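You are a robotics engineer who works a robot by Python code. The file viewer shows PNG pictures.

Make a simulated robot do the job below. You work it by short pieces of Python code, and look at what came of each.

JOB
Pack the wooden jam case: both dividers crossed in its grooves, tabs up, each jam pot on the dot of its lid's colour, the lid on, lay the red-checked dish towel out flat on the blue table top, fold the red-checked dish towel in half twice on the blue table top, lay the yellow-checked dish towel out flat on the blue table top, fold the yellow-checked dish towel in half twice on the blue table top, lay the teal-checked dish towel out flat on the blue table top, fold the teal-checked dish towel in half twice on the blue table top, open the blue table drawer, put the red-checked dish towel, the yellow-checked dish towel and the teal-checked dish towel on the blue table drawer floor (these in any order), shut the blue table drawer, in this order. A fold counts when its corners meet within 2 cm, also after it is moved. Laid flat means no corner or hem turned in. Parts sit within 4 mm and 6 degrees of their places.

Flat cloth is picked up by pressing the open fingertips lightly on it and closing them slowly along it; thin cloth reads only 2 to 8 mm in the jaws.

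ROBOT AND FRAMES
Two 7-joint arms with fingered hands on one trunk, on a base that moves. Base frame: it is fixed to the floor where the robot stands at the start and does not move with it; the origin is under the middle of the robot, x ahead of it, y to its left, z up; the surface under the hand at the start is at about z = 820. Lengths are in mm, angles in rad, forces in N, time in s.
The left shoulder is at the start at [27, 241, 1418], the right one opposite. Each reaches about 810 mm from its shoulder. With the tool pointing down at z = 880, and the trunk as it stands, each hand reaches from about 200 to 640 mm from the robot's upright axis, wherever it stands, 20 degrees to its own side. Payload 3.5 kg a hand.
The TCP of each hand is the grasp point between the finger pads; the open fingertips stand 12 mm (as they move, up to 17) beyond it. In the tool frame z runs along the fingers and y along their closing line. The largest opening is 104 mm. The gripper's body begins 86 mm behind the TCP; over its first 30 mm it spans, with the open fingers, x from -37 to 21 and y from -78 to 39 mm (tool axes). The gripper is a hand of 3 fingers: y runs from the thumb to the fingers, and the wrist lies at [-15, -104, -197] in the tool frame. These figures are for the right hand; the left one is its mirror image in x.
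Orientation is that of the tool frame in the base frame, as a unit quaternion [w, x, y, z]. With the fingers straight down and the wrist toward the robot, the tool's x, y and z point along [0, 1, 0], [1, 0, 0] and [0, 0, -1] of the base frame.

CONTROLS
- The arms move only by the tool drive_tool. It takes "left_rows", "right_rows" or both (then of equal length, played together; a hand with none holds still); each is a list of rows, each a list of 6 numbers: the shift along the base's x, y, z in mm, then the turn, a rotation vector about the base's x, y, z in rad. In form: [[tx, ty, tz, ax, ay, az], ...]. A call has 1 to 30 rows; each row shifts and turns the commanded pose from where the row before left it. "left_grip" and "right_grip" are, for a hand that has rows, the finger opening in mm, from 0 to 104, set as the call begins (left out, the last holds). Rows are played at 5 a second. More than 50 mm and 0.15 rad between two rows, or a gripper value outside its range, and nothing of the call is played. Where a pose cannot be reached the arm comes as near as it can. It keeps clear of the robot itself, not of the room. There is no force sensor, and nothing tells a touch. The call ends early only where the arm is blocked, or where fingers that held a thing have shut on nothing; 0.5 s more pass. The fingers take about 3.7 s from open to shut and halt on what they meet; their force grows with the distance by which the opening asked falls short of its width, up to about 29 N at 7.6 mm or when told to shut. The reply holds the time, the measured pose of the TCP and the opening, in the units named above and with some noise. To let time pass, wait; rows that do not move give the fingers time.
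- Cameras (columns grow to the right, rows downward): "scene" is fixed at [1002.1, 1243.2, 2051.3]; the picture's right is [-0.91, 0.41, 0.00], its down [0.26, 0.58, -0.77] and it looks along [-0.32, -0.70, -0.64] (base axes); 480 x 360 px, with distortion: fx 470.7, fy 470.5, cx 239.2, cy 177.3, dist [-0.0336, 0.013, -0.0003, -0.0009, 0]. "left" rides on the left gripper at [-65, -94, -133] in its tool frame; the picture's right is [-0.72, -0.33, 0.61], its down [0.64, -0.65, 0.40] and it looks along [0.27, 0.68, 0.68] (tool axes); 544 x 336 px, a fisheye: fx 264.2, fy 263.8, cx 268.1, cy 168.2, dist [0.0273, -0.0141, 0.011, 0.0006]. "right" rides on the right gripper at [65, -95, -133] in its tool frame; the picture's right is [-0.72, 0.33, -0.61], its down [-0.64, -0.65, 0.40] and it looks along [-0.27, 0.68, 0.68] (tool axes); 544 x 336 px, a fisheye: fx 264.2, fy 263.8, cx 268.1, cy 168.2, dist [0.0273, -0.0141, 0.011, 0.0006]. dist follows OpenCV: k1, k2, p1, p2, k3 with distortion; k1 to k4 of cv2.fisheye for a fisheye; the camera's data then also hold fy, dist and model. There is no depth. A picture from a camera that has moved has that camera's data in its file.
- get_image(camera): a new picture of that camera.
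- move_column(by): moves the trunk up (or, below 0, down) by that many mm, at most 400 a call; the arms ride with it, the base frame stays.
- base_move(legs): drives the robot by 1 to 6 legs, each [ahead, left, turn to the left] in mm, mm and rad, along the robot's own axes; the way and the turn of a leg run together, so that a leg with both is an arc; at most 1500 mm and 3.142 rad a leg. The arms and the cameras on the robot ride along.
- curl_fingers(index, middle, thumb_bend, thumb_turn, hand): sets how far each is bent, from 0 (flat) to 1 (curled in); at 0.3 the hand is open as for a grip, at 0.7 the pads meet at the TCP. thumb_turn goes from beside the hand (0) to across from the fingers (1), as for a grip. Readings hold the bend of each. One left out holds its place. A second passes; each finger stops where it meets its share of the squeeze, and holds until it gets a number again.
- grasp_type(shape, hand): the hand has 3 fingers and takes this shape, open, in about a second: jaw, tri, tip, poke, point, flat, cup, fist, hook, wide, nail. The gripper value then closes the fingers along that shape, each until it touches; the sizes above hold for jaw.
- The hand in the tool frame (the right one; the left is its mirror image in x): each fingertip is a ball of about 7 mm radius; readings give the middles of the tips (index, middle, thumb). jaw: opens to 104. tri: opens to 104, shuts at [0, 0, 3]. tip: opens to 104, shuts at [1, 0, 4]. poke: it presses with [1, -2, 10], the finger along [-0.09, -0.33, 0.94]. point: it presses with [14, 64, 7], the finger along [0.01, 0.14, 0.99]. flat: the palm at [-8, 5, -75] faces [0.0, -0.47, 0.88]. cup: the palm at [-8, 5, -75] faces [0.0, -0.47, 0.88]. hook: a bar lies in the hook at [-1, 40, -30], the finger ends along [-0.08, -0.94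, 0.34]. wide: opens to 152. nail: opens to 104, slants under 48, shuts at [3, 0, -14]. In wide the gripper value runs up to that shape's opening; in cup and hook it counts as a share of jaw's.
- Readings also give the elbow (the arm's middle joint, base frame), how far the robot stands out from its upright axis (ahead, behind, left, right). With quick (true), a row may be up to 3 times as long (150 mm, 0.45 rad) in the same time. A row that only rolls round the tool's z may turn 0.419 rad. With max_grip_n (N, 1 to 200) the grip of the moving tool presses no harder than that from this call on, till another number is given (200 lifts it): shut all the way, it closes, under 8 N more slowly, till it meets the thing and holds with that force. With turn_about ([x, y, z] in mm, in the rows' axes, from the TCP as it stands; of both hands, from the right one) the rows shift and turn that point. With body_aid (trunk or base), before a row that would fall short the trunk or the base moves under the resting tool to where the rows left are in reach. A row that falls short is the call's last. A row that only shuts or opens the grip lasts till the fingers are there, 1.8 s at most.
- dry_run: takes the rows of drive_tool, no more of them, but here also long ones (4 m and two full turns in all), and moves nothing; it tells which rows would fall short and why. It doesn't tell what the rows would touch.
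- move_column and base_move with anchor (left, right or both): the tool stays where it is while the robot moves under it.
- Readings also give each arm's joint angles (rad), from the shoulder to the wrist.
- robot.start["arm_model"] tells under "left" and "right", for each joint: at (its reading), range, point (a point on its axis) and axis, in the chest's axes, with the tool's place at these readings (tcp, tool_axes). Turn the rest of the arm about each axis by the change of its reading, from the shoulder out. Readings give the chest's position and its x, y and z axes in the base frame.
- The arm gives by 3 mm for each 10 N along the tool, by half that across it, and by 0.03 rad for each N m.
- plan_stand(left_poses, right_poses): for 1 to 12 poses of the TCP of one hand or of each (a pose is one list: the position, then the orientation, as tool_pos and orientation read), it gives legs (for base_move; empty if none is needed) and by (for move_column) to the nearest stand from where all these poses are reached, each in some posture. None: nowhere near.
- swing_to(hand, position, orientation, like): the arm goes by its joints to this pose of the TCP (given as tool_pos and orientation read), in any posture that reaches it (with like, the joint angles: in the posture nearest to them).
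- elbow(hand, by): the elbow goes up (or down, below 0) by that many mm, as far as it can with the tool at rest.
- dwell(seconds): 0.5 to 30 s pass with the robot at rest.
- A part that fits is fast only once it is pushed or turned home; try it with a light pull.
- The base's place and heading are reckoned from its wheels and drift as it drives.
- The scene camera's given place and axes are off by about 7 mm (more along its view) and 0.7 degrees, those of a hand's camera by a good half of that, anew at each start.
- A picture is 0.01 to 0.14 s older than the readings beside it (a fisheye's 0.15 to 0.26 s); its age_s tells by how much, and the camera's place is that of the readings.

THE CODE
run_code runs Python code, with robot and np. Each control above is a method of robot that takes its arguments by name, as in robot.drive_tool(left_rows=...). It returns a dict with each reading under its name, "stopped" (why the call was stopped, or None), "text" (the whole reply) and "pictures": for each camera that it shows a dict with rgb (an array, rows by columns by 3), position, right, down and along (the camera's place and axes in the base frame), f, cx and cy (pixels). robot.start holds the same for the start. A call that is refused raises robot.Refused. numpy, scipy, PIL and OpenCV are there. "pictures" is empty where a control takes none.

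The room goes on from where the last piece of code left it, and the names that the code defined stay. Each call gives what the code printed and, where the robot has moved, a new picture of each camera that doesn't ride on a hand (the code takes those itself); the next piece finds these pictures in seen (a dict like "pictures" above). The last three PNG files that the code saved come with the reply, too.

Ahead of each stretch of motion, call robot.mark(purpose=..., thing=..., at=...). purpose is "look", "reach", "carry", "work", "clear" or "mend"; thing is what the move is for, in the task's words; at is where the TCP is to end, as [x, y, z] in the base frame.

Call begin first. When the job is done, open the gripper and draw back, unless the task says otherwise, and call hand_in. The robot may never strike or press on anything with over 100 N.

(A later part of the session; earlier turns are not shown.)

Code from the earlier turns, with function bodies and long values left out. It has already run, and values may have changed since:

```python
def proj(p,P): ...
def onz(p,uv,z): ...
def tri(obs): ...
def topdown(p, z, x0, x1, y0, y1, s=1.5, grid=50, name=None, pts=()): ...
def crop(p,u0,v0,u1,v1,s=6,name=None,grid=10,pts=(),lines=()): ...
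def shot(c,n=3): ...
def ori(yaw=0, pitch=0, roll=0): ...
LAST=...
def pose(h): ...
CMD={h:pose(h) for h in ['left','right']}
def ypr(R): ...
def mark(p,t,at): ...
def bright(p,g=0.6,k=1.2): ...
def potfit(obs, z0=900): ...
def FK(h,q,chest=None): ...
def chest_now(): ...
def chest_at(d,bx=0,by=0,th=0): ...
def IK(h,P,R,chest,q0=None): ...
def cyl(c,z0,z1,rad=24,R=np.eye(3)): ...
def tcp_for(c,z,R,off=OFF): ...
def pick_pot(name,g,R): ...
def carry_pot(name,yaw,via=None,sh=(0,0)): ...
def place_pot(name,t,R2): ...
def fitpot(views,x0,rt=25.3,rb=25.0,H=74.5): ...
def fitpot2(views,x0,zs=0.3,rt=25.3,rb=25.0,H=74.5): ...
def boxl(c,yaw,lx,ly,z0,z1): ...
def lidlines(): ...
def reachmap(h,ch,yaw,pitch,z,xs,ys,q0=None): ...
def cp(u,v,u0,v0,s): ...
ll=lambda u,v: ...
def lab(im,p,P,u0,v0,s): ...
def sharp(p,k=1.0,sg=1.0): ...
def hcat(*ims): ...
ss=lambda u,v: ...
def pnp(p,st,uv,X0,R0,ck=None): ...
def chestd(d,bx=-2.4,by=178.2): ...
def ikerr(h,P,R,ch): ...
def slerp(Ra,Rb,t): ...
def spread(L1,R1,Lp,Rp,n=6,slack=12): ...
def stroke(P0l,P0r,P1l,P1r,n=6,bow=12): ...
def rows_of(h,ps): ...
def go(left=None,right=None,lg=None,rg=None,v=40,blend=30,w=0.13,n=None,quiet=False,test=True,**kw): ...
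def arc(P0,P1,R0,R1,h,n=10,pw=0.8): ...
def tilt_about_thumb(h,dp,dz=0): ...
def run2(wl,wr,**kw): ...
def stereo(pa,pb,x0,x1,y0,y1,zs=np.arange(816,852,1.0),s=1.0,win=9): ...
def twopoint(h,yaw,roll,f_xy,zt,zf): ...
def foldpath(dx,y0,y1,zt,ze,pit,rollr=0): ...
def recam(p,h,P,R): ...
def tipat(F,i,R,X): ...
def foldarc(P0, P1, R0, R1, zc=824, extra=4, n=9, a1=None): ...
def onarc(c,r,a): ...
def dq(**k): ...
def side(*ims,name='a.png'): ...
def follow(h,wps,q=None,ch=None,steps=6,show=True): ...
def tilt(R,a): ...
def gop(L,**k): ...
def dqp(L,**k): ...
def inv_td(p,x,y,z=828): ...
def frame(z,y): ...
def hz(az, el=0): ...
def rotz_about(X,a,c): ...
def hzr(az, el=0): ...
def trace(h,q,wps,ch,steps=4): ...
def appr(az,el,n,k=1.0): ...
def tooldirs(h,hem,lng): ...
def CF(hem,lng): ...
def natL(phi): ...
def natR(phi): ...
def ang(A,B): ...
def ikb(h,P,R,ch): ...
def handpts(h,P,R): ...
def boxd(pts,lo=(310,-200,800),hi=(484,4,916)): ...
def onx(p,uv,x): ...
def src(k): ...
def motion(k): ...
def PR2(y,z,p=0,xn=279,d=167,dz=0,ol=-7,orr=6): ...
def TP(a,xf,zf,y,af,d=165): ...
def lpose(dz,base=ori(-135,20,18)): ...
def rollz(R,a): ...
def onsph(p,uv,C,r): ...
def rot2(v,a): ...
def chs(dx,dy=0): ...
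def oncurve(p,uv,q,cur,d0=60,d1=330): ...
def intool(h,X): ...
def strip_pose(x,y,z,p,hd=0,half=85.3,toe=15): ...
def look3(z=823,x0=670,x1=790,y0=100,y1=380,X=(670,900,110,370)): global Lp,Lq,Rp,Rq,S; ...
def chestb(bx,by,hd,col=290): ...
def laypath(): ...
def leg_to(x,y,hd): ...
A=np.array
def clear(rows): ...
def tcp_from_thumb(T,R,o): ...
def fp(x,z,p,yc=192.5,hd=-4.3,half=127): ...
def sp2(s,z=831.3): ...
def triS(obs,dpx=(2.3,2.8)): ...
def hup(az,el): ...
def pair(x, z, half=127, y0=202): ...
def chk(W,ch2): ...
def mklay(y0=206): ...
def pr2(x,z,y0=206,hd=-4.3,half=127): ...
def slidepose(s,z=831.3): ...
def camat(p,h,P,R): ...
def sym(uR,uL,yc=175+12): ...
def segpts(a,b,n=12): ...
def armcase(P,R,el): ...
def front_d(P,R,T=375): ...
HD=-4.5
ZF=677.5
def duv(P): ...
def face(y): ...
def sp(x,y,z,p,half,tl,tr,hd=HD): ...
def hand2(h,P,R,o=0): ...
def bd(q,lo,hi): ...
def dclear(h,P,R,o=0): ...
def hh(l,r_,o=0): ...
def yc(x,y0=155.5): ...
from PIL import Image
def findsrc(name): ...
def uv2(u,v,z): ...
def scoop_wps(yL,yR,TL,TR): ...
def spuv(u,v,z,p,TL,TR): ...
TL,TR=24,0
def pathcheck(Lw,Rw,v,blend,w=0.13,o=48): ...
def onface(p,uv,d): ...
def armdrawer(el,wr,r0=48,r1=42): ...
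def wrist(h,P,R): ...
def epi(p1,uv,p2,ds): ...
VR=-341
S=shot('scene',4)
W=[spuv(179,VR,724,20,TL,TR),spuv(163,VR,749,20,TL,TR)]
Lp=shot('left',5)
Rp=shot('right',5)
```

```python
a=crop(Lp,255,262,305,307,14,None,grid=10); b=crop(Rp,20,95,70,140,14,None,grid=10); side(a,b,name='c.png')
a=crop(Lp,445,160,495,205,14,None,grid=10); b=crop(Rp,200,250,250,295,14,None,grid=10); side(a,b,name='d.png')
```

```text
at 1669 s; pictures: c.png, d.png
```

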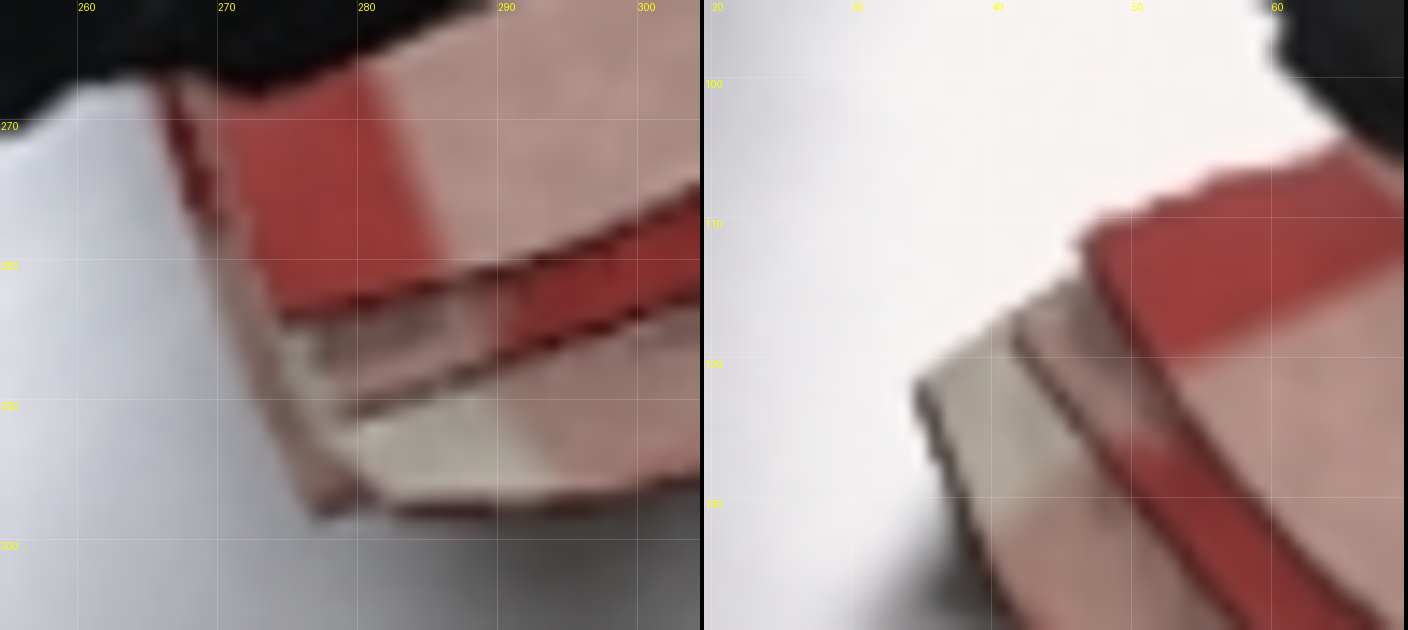

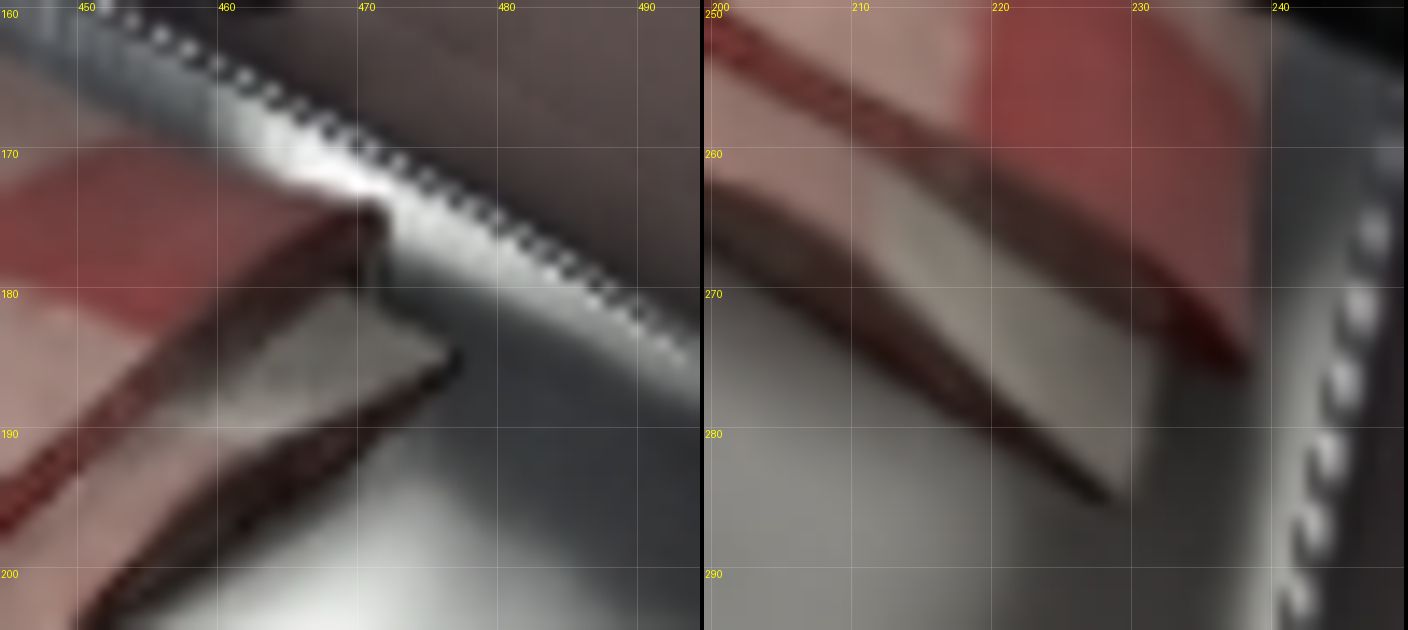

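```python
Xs=[]
for l,r_ in [((274.5,284.5),(46,111.5)),((279,291.5),(41.3,118)),((277.5,293.5),(34.3,121.5)),((277,298.7),(36,127.5))]:
    X,res=tri([(Lp,l),(Rp,r_)]); Xs.append(X); print(np.round(X,1),np.round(res,1).ravel(),duv(X).round())
Xs=A(Xs); print(np.round(np.linalg.norm(Xs[:,None]-Xs[None],axis=2),1))
for l,r_ in [((472,175),(238.5,275.5)),((477.5,185),(229.5,286))]:
    X,res=tri([(Lp,l),(Rp,r_)]); print(np.round(X,1),np.round(res,1).ravel(),duv(X).round())
for l,r_ in [((328,153),(189,114)),((365,139),(222,146)),((285,172),(153,86))]:
    X,res=tri([(Lp,l),(Rp,r_)]); print('far',np.round(X,1),np.round(res,1).ravel(),duv(X).round())
print([onz(Lp,(277,298.7),z).round(1) for z in (679,682,685,688)])
```

```text
[ 56.9  39.2 691.5] [ 0.1  0.3  0.2 -0.2] [[ 163. -244.  691.]]
[ 51.9  38.7 687.6] [ 0.   0.1  0.1 -0. ] [[ 158. -245.  688.]]
[ 48.7  40.6 686.4] [ 1.1  3.   2.3 -2.2] [[ 154. -243.  686.]]
[ 58.2  44.6 669.6] [ 0.6  1.7  1.3 -1.2] [[ 163. -238.  670.]]
[[ 0.   6.4  9.8 22.6]
 [ 6.4  0.   3.9 20. ]
 [ 9.8  3.9  0.  19.7]
 [22.6 20.  19.7  0. ]]
[  42.7 -165.6  685.4] [-0.  -0.1 -0.1  0.1] [[ 164. -449.  685.]]
[  32.7 -162.1  680.1] [ 0.2  0.4  0.3 -0.4] [[ 154. -446.  680.]]
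far [113.3 -53.5 739.9] [ 0.3  0.9  0.8 -0.7] [[ 226. -332.  740.]]
far [112.1 -92.8 736.1] [ 0.  0.  0. -0.] [[ 228. -371.  736.]]
far [121.9 -13.  736.1] [ 1.1  2.9  2.3 -2.2] [[ 231. -291.  736.]]
[array([ 53.1,  43.4, 679. ]), array([ 50.8,  43. , 682. ]), array([ 48.6,  42.6, 685. ]), array([ 46.3,  42.3, 688. ])]
at 1669 s; pictures: none, as the robot has not moved
```

```python
ch=chest_now()
for p in (28,32,36):
    R_=ori(HD,p,-4)
    wps=[CMD['left'],(uv2(240,-170,740),ori(HD,25,-10)),(uv2(288,-122,715),R_),(uv2(288,-122,694),R_),(uv2(343,-122,694),R_),(uv2(338,-122,708),R_),(uv2(290,-122,750),R_),(uv2(285,-122,840),R_)]
    print('pitch',p)
    for w,(qq,e,el) in zip(wps[1:],trace('left',A(LAST['left_joint angles']),wps,ch)): print('  ',duv(w[0]).round(),qq,el.round(),dclear('left',*w),armdrawer(el,wrist('left',*w)),hh(w,CMD['right']))
```

```text
pitch 28
   [[ 240. -170.  740.]] [ 0.94  0.6  -1.52  1.91 -0.33 -1.19  1.72] [-84. 437. 932.] {'L': 113, 'R': 236, 'F': 63, 'T': 73, 'fl': 49} {'L': 83, 'R': 314, 'F': 66} 107
   [[ 288. -122.  715.]] [ 0.96  0.61 -1.52  1.72 -0.39 -1.08  1.75] [-81. 440. 937.] {'L': 72, 'R': 263, 'F': 73, 'T': 35, 'fl': 24} {'L': 58, 'R': 333, 'F': 67} 164
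   [[ 288. -122.  694.]] [ 0.94  0.58 -1.53  1.64 -0.44 -1.05  1.79] [-85. 433. 929.] {'L': 61, 'R': 262, 'F': 65, 'T': 48, 'fl': 3} {'L': 42, 'R': 330, 'F': 54} 170
   [[ 343. -122.  694.]] [ 1.01  0.5  -1.51  1.43 -0.37 -0.9   1.79] [-64. 408. 935.] {'L': 61, 'R': 262, 'F': 118, 'T': 0, 'fl': 3} {'L': 46, 'R': 330, 'F': 82} 195
   [[ 338. -122.  708.]] [ 1.02  0.52 -1.51  1.5  -0.34 -0.94  1.76] [-64. 416. 941.] {'L': 68, 'R': 263, 'F': 117, 'T': -1, 'fl': 17} {'L': 56, 'R': 332, 'F': 88} 193
   [[ 290. -122.  750.]] [ 1.02  0.64 -1.51  1.82 -0.3  -1.14  1.68] [-74. 449. 951.] {'L': 90, 'R': 268, 'F': 95, 'T': 26, 'fl': 59} {'L': 86, 'R': 342, 'F': 92} 160
   [[ 285. -122.  840.]] [ 1.16  0.71 -1.44  2.07 -0.09 -1.29  1.54] [-59. 465. 987.] {'L': 125, 'R': 299, 'F': 162, 'T': 37, 'fl': 149} {'L': 159, 'R': 375, 'F': 156} 170
pitch 32
   [[ 240. -170.  740.]] [ 0.94  0.6  -1.52  1.91 -0.33 -1.19  1.72] [-84. 437. 932.] {'L': 113, 'R': 236, 'F': 63, 'T': 73, 'fl': 49} {'L': 83, 'R': 314, 'F': 66} 107
   [[ 288. -122.  715.]] [ 0.93  0.6  -1.53  1.7  -0.51 -1.09  1.81] [-86. 438. 930.] {'L': 65, 'R': 263, 'F': 60, 'T': 38, 'fl': 24} {'L': 47, 'R': 331, 'F': 54} 164
   [[ 288. -122.  694.]] [ 0.91  0.57 -1.54  1.62 -0.55 -1.06  1.86] [-90. 431. 923.] {'L': 55, 'R': 262, 'F': 54, 'T': 51, 'fl': 3} {'L': 32, 'R': 329, 'F': 41} 171
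   [[ 343. -122.  694.]] [ 0.98  0.49 -1.52  1.41 -0.5  -0.92  1.87] [-69. 407. 929.] {'L': 55, 'R': 262, 'F': 108, 'T': 6, 'fl': 3} {'L': 36, 'R': 329, 'F': 70} 196
   [[ 338. -122.  708.]] [ 1.    0.52 -1.52  1.49 -0.47 -0.95  1.83] [-69. 415. 934.] {'L': 61, 'R': 262, 'F': 106, 'T': 5, 'fl': 17} {'L': 46, 'R': 330, 'F': 76} 193
   [[ 290. -122.  750.]] [ 0.99  0.64 -1.52  1.81 -0.42 -1.14  1.74] [-79. 448. 945.] {'L': 86, 'R': 266, 'F': 80, 'T': 30, 'fl': 59} {'L': 75, 'R': 338, 'F': 79} 158
   [[ 285. -122.  840.]] [ 1.12  0.71 -1.45  2.07 -0.21 -1.29  1.58] [-65. 466. 979.] {'L': 125, 'R': 294, 'F': 147, 'T': 37, 'fl': 149} {'L': 148, 'R': 369, 'F': 144} 164
pitch 36
   [[ 240. -170.  740.]] [ 0.94  0.6  -1.52  1.91 -0.33 -1.19  1.72] [-84. 437. 932.] {'L': 113, 'R': 236, 'F': 63, 'T': 73, 'fl': 49} {'L': 83, 'R': 314, 'F': 66} 107
   [[ 288. -122.  715.]] [ 0.91  0.59 -1.54  1.68 -0.62 -1.11  1.87] [-91. 436. 925.] {'L': 58, 'R': 262, 'F': 49, 'T': 41, 'fl': 23} {'L': 37, 'R': 329, 'F': 41} 166
   [[ 288. -122.  694.]] [ 0.89  0.56 -1.56  1.59 -0.67 -1.08  1.93] [-94. 429. 917.] {'L': 51, 'R': 262, 'F': 44, 'T': 54, 'fl': 2} {'L': 22, 'R': 327, 'F': 29} 174
   [[ 343. -122.  694.]] [ 0.96  0.48 -1.53  1.39 -0.63 -0.94  1.95] [-74. 404. 924.] {'L': 51, 'R': 262, 'F': 99, 'T': 12, 'fl': 2} {'L': 27, 'R': 327, 'F': 60} 196
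   [[ 338. -122.  708.]] [ 0.97  0.51 -1.53  1.47 -0.59 -0.97  1.91] [-73. 413. 928.] {'L': 55, 'R': 262, 'F': 96, 'T': 11, 'fl': 16} {'L': 36, 'R': 329, 'F': 65} 195
   [[ 290. -122.  750.]] [ 0.96  0.63 -1.53  1.79 -0.54 -1.15  1.79] [-84. 447. 938.] {'L': 77, 'R': 265, 'F': 66, 'T': 33, 'fl': 58} {'L': 63, 'R': 335, 'F': 65} 157
   [[ 285. -122.  840.]] [ 1.08  0.71 -1.47  2.06 -0.33 -1.29  1.61] [-70. 466. 972.] {'L': 126, 'R': 290, 'F': 131, 'T': 38, 'fl': 148} {'L': 136, 'R': 364, 'F': 132} 159
at 1669 s; pictures: none, as the robot has not moved
```

```python
RT=ori(HD+3,35,0)
W=[(uv2(225,-190,745),ori(HD,26,-12)),(uv2(278,-124,722),RT),(uv2(281,-122,700),RT)]
pathcheck(W,None,18,10,o=10)
mark('reach','teal-checked dish towel',uv2(281,-122,696))
go(left=W,lg=0,v=18,blend=10,max_grip_n=8)
go(left=[(uv2(281,-122,694.8),RT)],v=3,max_grip_n=8)
Lp=shot('left',3); crop(bright(Lp,0.6,1.05),170,0,544,336,3,'a.png',grid=50)
```

```text
F49/R30/h31 F49/R30/h39 F50/R30/h47 F51/R30/h57 F52/R30/h68 F53/R30/h79 fl50/R30/h89 fl46/R30/h99 fl41/R30/h110 fl36/R30/h121 fl32/R30/h134 fl25/R30/h147 fl11/R30/h155 fl6/R30/h158
t 1672.6 rows 14 stopped None
left [185.4 151.4 700.3] [-1.6 34.7 -0.1] w 0.0 err [0.8 0.1 0.3] [-0.1  0.3 -0.1] q [0.9, 0.52, -1.57, 1.63, -0.58, -1.24, 1.83] elb [-88.0, 417.0, 916.0]
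t 1673.7 rows 4 stopped None
left [185.6 151.9 696.9] [-1.6 34.7 -0. ] w 0.0 err [1.  0.6 2.1] [ 0.   0.3 -0.1] q [0.9, 0.52, -1.57, 1.62, -0.59, -1.23, 1.84] elb [-89.0, 416.0, 915.1]
at 1674 s; pictures: scene, a.png
```

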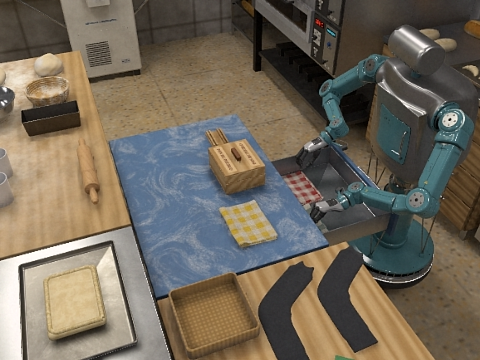

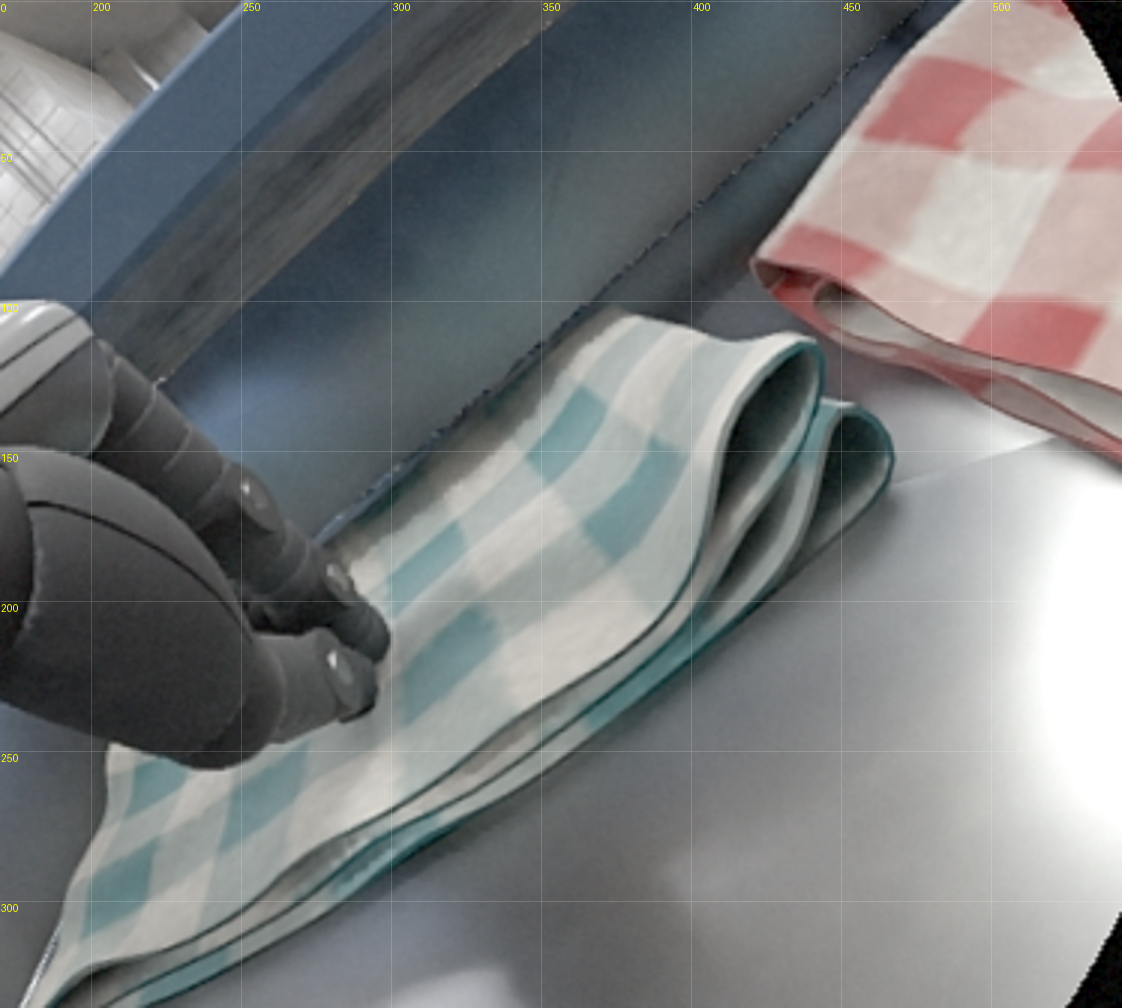

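```python
mark('carry','teal-checked dish towel',uv2(333,-122,696))
go(left=[(uv2(286,-122,695.4),RT),(uv2(333,-122,695.4),RT)],v=8,blend=2,max_grip_n=8)
Lp=shot('left',3); crop(bright(Lp,0.6,1.05),150,0,544,336,3,'a.png',grid=50)
Rp=shot('right',3); crop(bright(Rp,0.6,1.05),0,0,324,336,3,'b.png',grid=50)
```

```text
t 1676.4 rows 8 stopped None
left [237.3 148.1 696.5] [-1.6 34.7 -0. ] w 0.0 err [0.9 0.9 1.1] [ 0.   0.3 -0.1] q [0.97, 0.44, -1.54, 1.42, -0.53, -1.1, 1.86] elb [-71.0, 394.0, 922.0]
at 1678 s; pictures: scene, a.png, b.png
```

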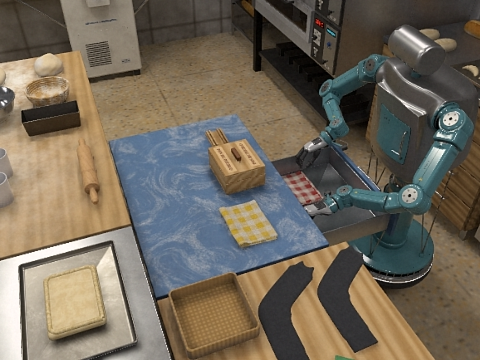

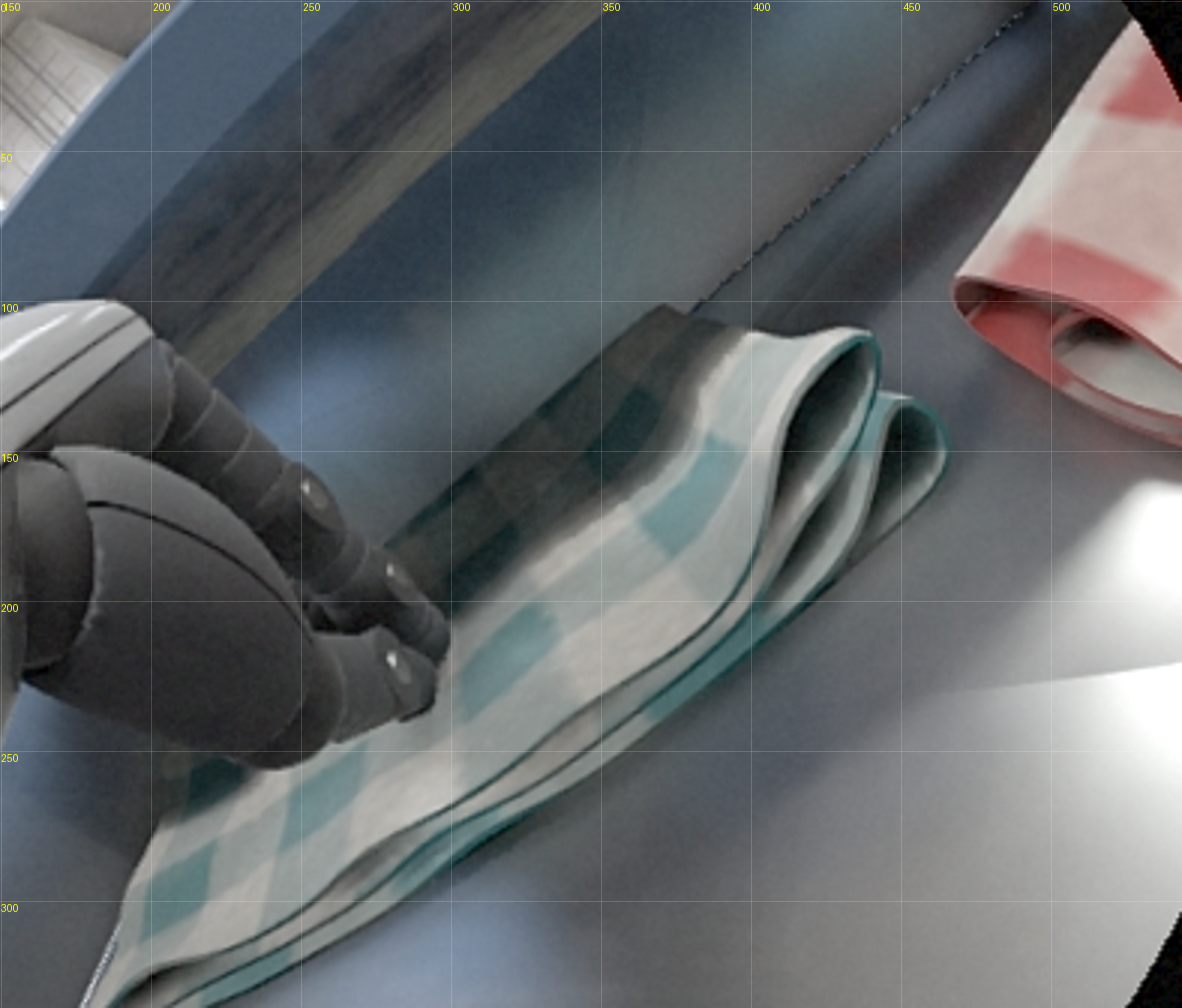

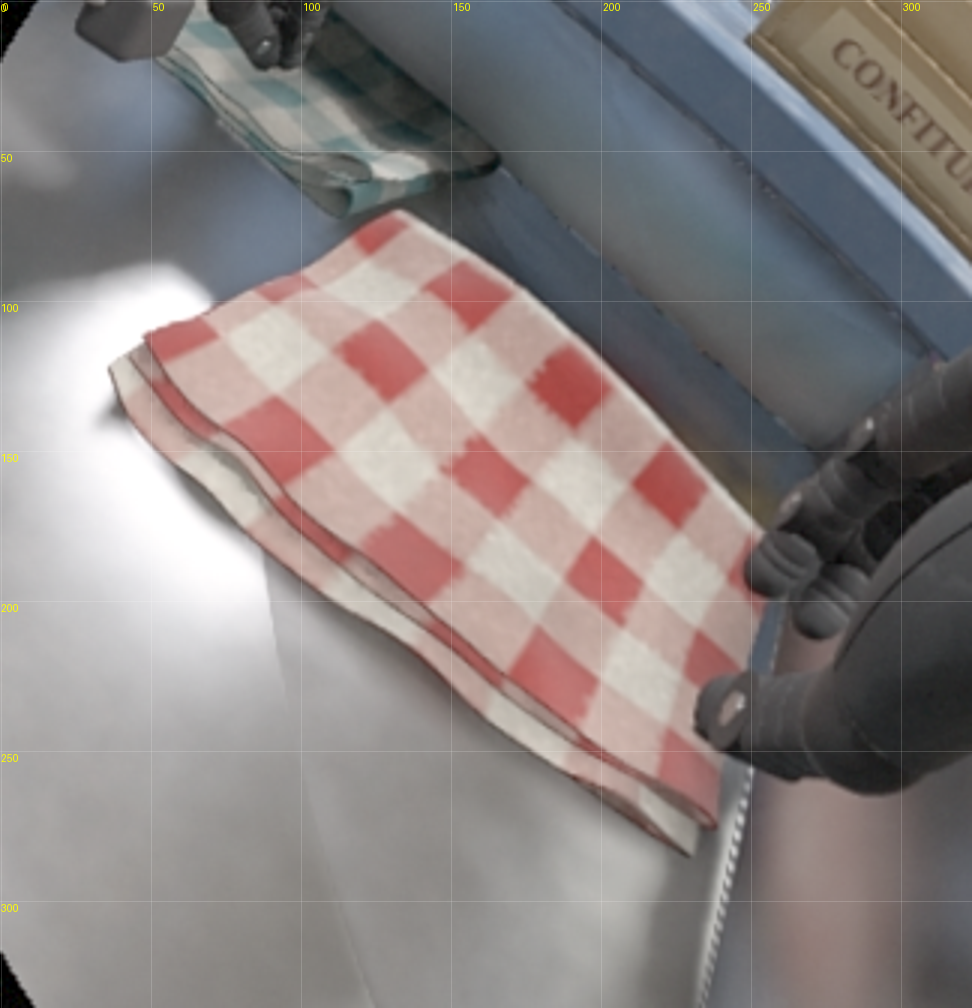

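```python
RY=ori(-4,33,0)
mark('reach','yellow-checked dish towel',[430,160,836])
W1=[(uv2(329,-122,709),RT),(uv2(283,-122,758),RT)]
pathcheck(W1,None,14,6,o=0)
go(left=W1,v=14,blend=6,max_grip_n=8)
pLt=shot('left',3)
W2=[(uv2(280,-120,850),RT),(A([270,158,878.]),RY),(A([410,160,868.]),RY),(A([430,160,852.]),RY),(A([430,160,840.]),RY)]
pathcheck(W2,None,28,20,o=0); print(dq(left=W2+[(A([430,160,833.]),RY)],v=28))
C0=uv2(278,-24,683); ul=np.round(proj(pLt,C0)).astype(int).ravel(); print(ul)
crop(bright(pLt,0.6,1.05),150,100,544,336,3,'a.png',grid=50)
```

```text
fl9/R29/h178 T17/R29/h177 T13/R29/h172 T14/R29/h164 T21/R29/h157 T30/R29/h150 T35/R29/h144 T37/R29/h142
t 1680.2 rows 8 stopped None
left [187.2 151.9 758.6] [-1.4 35.1 -0.2] w 0.0 err [0.6 0.7 0.6] [-0.2 -0.  -0. ] q [0.97, 0.58, -1.53, 1.83, -0.48, -1.32, 1.71] elb [-79.0, 434.0, 935.0]
T36/R29/h140 T35/R29/h140 T36/R29/h143 T44/R29/h150 T38/R29/h169 T35/R29/h192 T42/R29/h213 T45/R29/h224 T43/R29/h233 T41/R29/h245 T39/R29/h259 T38/R29/h275 T32/R29/h290 T17/R29/h297 T8/R29/h295
every row is in reach
[256 334]
at 1680 s; pictures: scene, a.png
```

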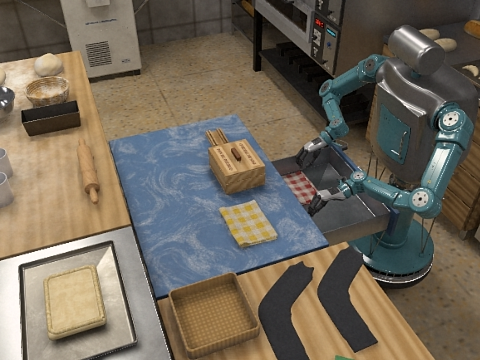

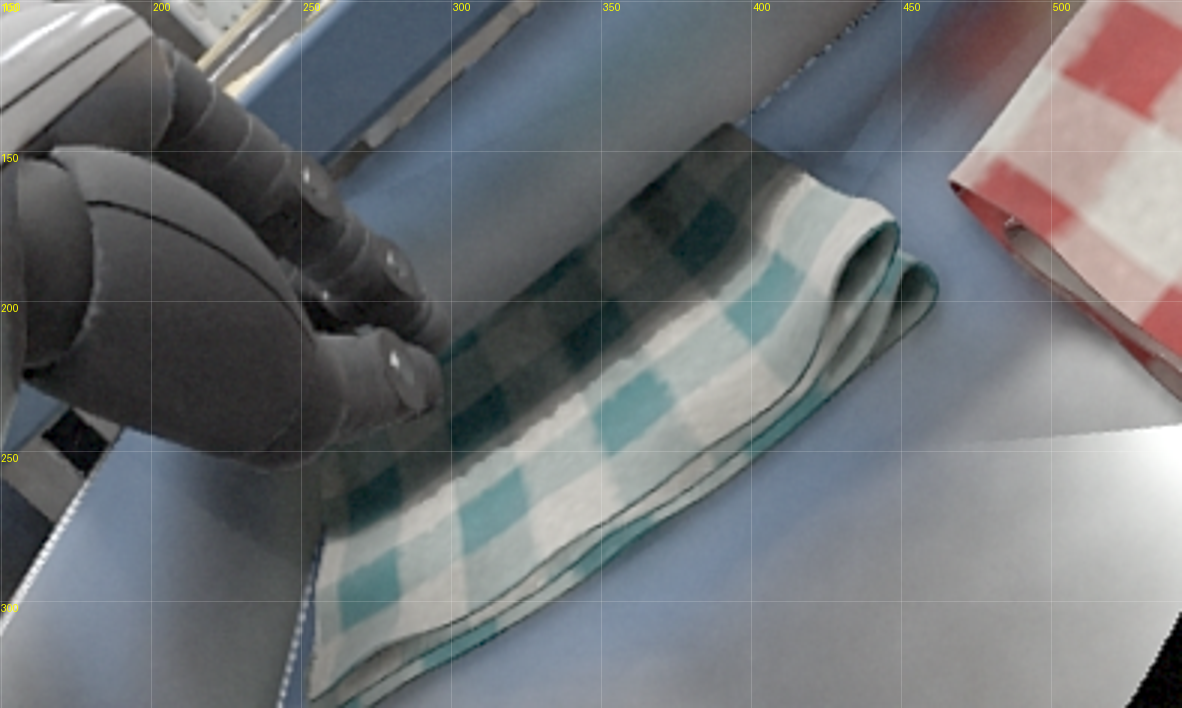

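```python
print([duv(onz(pLt,uv,680)).round() for uv in ((262,335),(350,287),(450,210))])
go(left=W2,v=28,blend=20,max_grip_n=8)
go(left=[(A([430,160,835.]),RY)],v=3,max_grip_n=8)
pLc=shot('left')
a=topdown(pLc,824,330,580,20,300,3,name='t.png')
```

```text
[array([[277., -29., 680.]]), array([[ 281., -120.,  680.]]), array([[ 287., -211.,  680.]])]
t 1683.7 rows 15 stopped None
left [430.9 160.  840.2] [-3.9 33.  -0.1] w 0.0 err [0.9 0.  0.2] [-0.1  0.   0. ] q [1.36, 0.24, -1.35, 0.79, -0.02, -0.56, 1.38] elb [3.0, 327.0, 1013.0]
t 1684.7 rows 4 stopped None
left [430.8 160.2 836.7] [-3.9 33.  -0.1] w 0.0 err [0.8 0.2 1.7] [-0.1  0.   0. ] q [1.35, 0.23, -1.35, 0.78, -0.03, -0.55, 1.39] elb [2.0, 325.0, 1011.0]
at 1685 s; pictures: scene, t.png
```

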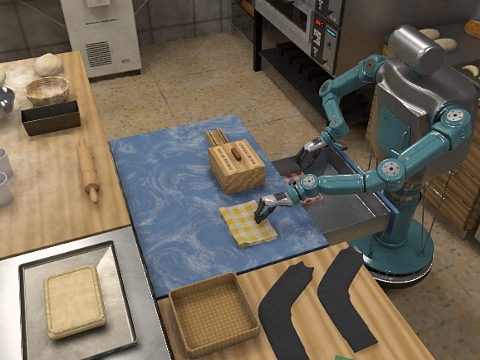

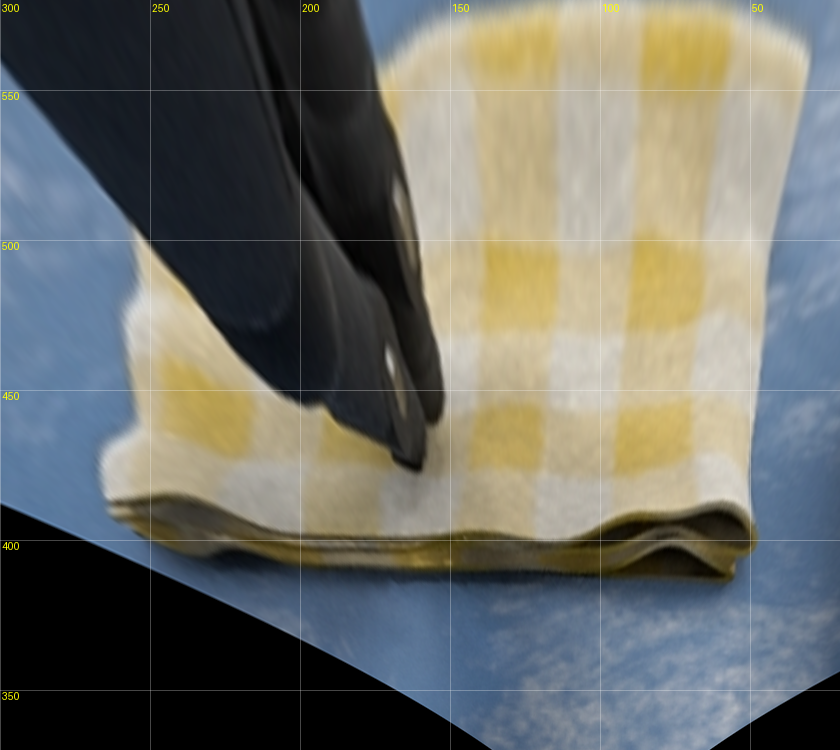

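```python
mark('carry','yellow-checked dish towel',[247,160,835])
RY2=ori(-6.5,33,0)
go(left=[(A([422,160,835.3]),RY),(A([270,160,835.3]),RY2),(A([247.5,160,835.3]),RY2)],v=12,blend=3,max_grip_n=8)
pLc=shot('left')
a=topdown(pLc,822,150,400,30,300,3,name='t.png')
Image.fromarray(pLc['rgb'].astype(np.uint8)).resize((1088,672),Image.LANCZOS).save('l.png')
```

```text
t 1689.3 rows 17 stopped None
left [248.5 160.6 836.3] [-6.4 33.1  0.2] w 0.0 err [1.  0.6 1. ] [ 0.2 -0.1  0.2] q [1.13, 0.66, -1.38, 1.85, -0.18, -1.14, 1.48] elb [-55.0, 451.0, 978.0]
at 1690 s; pictures: scene, t.png, l.png
```

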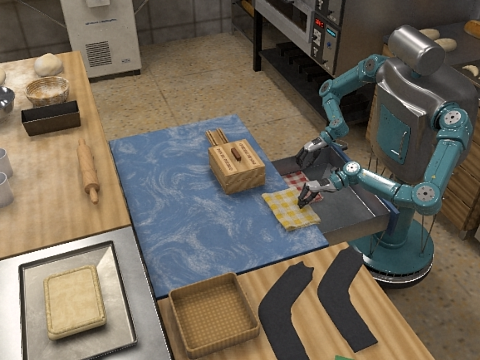

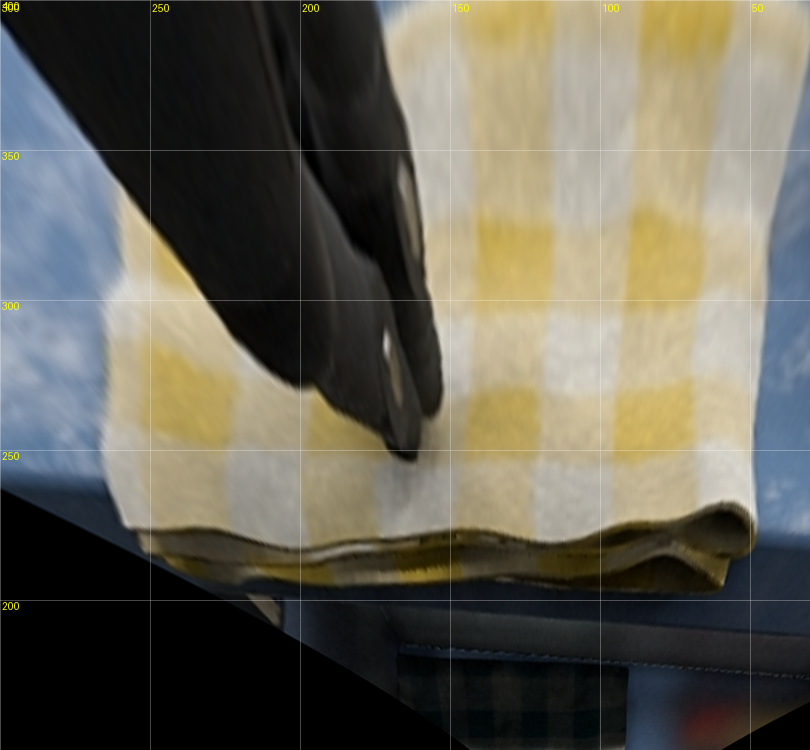

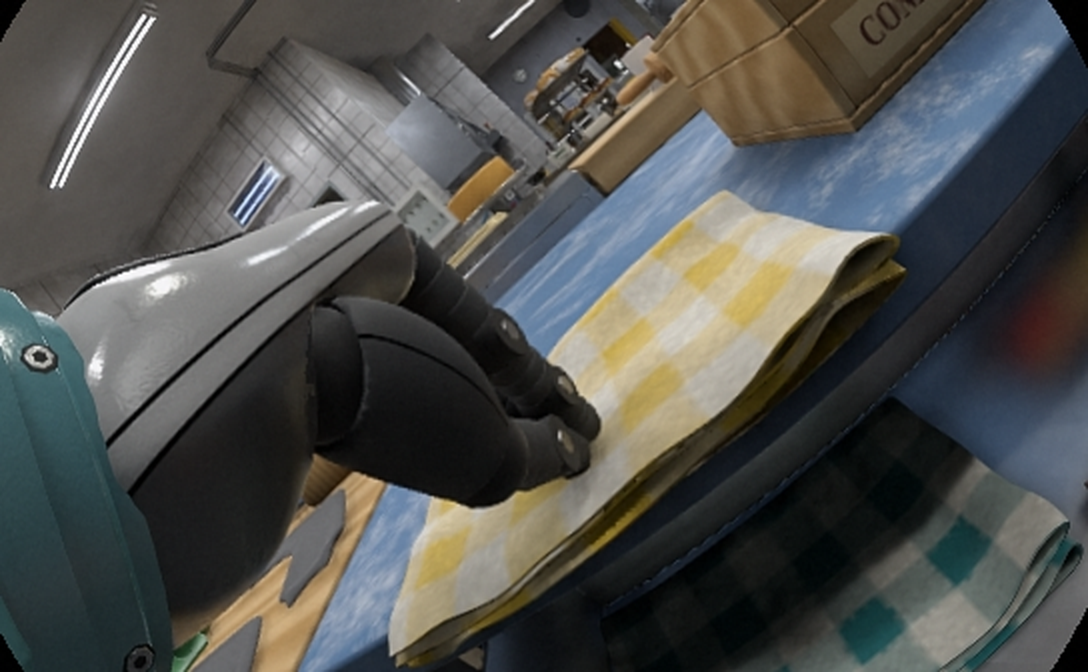

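```python
go(left=[(A([243,160,835.3]),RY2)],v=4,max_grip_n=8,quiet=True)
TL,TR=0,24; O=52
yL,yR=229.,87.; fL,fR=face(yL),face(yR)
RL=ori(HD,60,-TL); RR=ori(HD,60,TR)
RLa=ori(HD-3,56,0); RRa=ori(HD+3,56,20)
mark('reach','yellow-checked dish towel',tcp_from_thumb((fL-72,yL+8,806),RLa,O))
go(left=[(A([243,160,853.]),RY2)],v=12,max_grip_n=8,quiet=True)
Lw=[(A([225,185,872.]),ori(-7,39,0)),(A([190,225,866.]),ori(-7,49,0)),(tcp_from_thumb((fL-72,yL+8,806),RLa,O),RLa)]
Rw=[(A([70,-105,800.]),ori(-4,28,4)),(A([135,-10,835.]),ori(-2,44,13)),(tcp_from_thumb((fR-72,yR-10,806),RRa,O),RRa)]
pathcheck(Lw,Rw,24,15,o=O); print(dq(left=Lw,right=Rw,v=24))
ch=chest_now()
for h,wp in (('left',Lw),('right',Rw)):
    for w,(qq,e,el) in zip(wp,trace(h,A(LAST[h+'_joint angles']),[CMD[h]]+wp,ch)): print(h,qq,el.round(),armdrawer(el,wrist(h,*w)))
```

```text
T22/R37/h199 T31/R49/h191 T40/R66/h184 T45/F81/h171 T50/F84/h157 T55/T78/h143 T60/T69/h130 T66/T63/h118 T64/T57/h103 T58/T52/h87 T53/T47/h71 L49/T43/h58 L46/T42/h53
every row is in reach
left [ 1.1   0.79 -1.36  2.04 -0.29 -1.18  1.52] [-76. 486. 986.] {'L': 154, 'R': 402, 'F': 155}
left [ 0.94  0.94 -1.4   2.13 -0.67 -1.17  1.72] [-119.  522.  981.] {'L': 109, 'R': 421, 'F': 107}
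left [ 0.84  0.92 -1.44  1.99 -0.98 -1.16  1.93] [-132.  519.  963.] {'L': 51, 'R': 417, 'F': 53}
right [ 0.59  0.78 -1.14  2.29 -0.4  -1.28  1.37] [-238. -373.  915.] {'L': 403, 'R': 112, 'F': 95}
right [ 0.66  0.53 -1.18  2.04 -0.7  -1.05  1.5 ] [-200. -311.  885.] {'L': 336, 'R': 80, 'F': 63}
right [ 0.71  0.28 -1.23  1.67 -1.09 -0.85  1.82] [-172. -242.  871.] {'L': 260, 'R': 50, 'F': 34}
at 1694 s; pictures: scene
```

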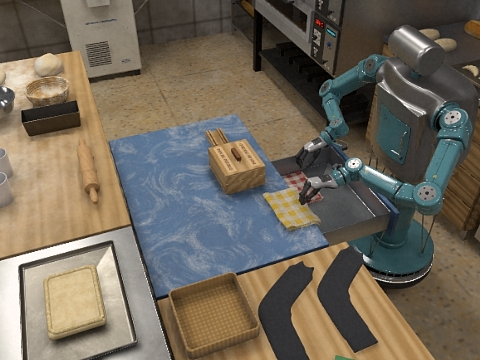

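```python
go(left=Lw,right=Rw,lg=O,rg=O,v=24,blend=15,max_grip_n=16)
for h in ('left','right'): print(armdrawer(LAST[h+'_elbow'],wrist(h,*pose(h))))
Lp=shot('left',4);Rp=shot('right',4)
edge=[(face(y),y,z) for y in range(-20,320,20) for z in (817.8,792)]
crop(bright(Lp,0.6,1.05),170,0,544,336,3,'a.png',grid=50,pts=edge); crop(bright(Rp,0.6,1.05),0,0,374,336,3,'b.png',grid=50,pts=edge)
```

```text
t 1697.9 rows 13 stopped None
left [187.5 236.4 835.9] [-7.4 56.   0.1] w 51.9 err [1.2 1.6 0. ] [0.  0.  0.2] q [0.83, 0.92, -1.43, 1.99, -0.98, -1.16, 1.93] elb [-133.0, 519.0, 963.0]
right [177.6  77.1 836.3] [-1.4 55.7 19.9] w 50.4 err [0.4 1.6 0.5] [-0.   0.3 -0. ] q [0.69, 0.27, -1.21, 1.66, -1.09, -0.84, 1.8] elb [-175.0, -239.0, 869.0]
{'L': 51, 'R': 418, 'F': 54}
{'L': 259, 'R': 50, 'F': 33}
at 1698 s; pictures: scene, a.png, b.png
```

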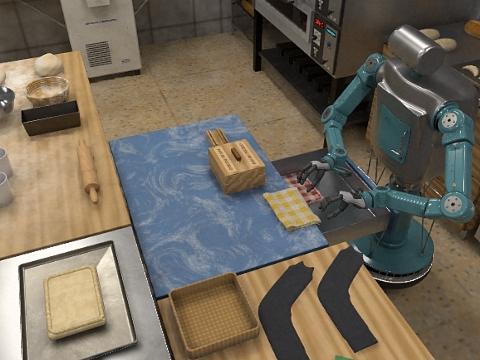

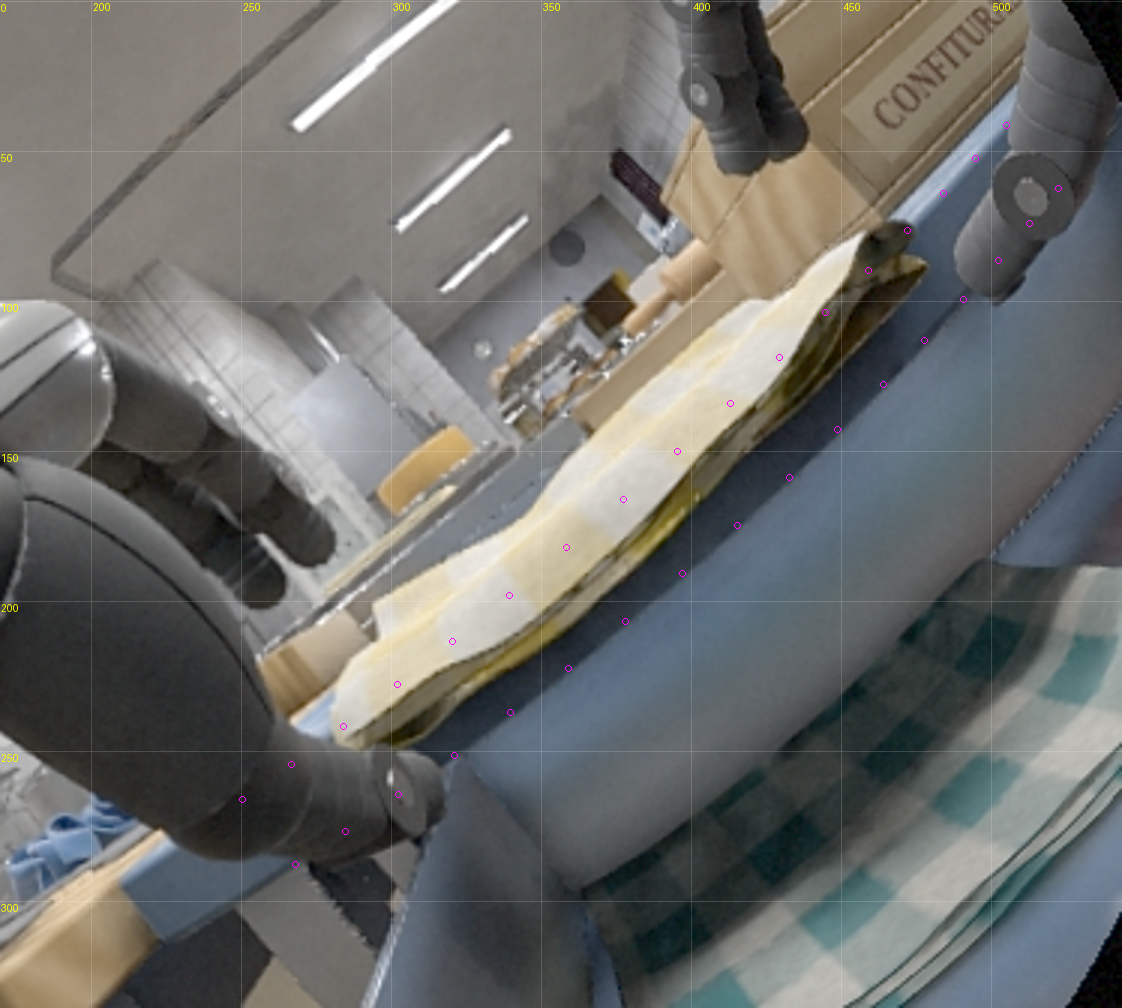

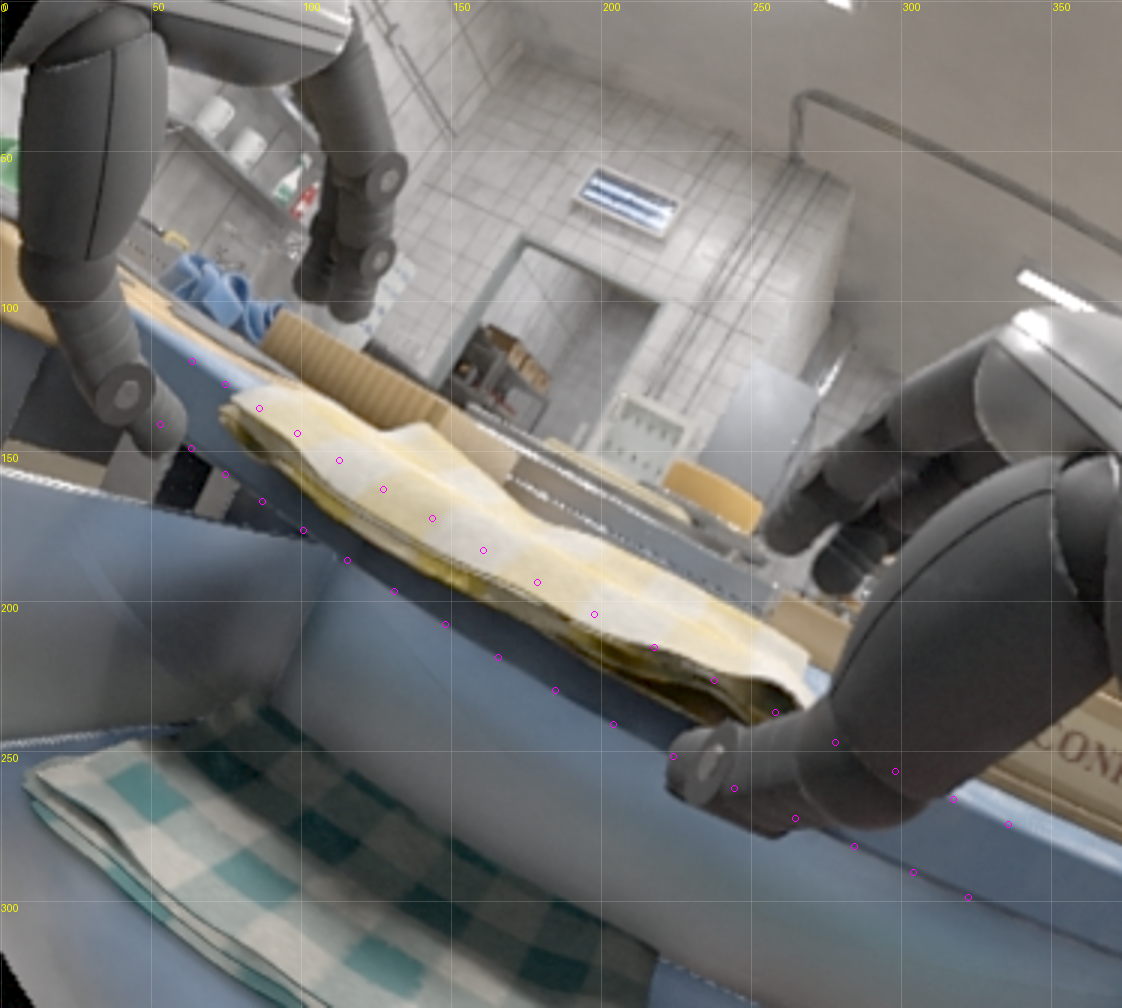

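```python
for d in (24,):
    print(' L bottom',[onface(Lp,uv,d).round() for uv in ((478,89),(445,123),(400,170),(350,215),(320,236),(306,249))])
    print(' R bottom',[onface(Rp,uv,d).round() for uv in ((74,139),(105,170),(150,195),(200,222),(232,241))])
    print(' R top',[onface(Rp,uv,d).round() for uv in ((78,132),(110,162),(200,212),(255,224),(266,234))])
    print(' L top',[onface(Lp,uv,d).round() for uv in ((473,76),(460,77),(284,246))])
print(LAST['robot x, y, heading'])
Lw=[(tcp_from_thumb(T,RL,O),RL) for T in ((fL-42,yL+2,792),(fL-10,yL,791))]
Rw=[(tcp_from_thumb(T,RR,O),RR) for T in ((fR-42,yR-3,794),(fR-10,yR,793))]
pathcheck(Lw,Rw,12,8,o=O)
ch=chest_now()
for h,wp in (('left',Lw),('right',Rw)):
    for w,(qq,e,el) in zip(wp,trace(h,A(LAST[h+'_joint angles']),[CMD[h]]+wp,ch)): print(h,qq,el.round(),armdrawer(el,wrist(h,*w)))
crop(Rp,0,235,60,280,14,'c.png')
```

```text
L bottom [array([207.,  61., 809.]), array([210., 103., 809.]), array([213., 153., 807.]), array([216., 202., 805.]), array([218., 229., 806.]), array([219., 243., 805.])]
 R bottom [array([220., 254., 811.]), array([216., 206., 804.]), array([213., 156., 807.]), array([210., 109., 809.]), array([208.,  80., 808.])]
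 R top [array([220., 254., 818.]), array([216., 205., 812.]), array([210., 113., 816.]), array([207.,  70., 828.]), array([207.,  59., 825.])]
 L top [array([207.,  56., 819.]), array([207.,  67., 826.]), array([220., 255., 817.])]
[-386.8, 73.8, -0.094]
L43/T39/h50 L35/T32/h44 L26/T26/h37 L23/T24/h34 T16/T14/h32 T7/T5/h31 T3/T1/h30
left [ 0.83  0.8  -1.42  1.81 -1.06 -1.19  2.  ] [-121.  492.  943.] {'L': 27, 'R': 398, 'F': 47}
left [ 0.88  0.75 -1.41  1.7  -1.04 -1.12  2.03] [-107.  479.  943.] {'L': 26, 'R': 399, 'F': 63}
right [ 0.74  0.21 -1.23  1.45 -1.31 -0.8   2.08] [-162. -222.  873.] {'L': 247, 'R': 45, 'F': 27}
right [ 0.8   0.16 -1.23  1.31 -1.34 -0.76  2.16] [-143. -206.  883.] {'L': 241, 'R': 54, 'F': 40}
at 1698 s; pictures: c.png
```

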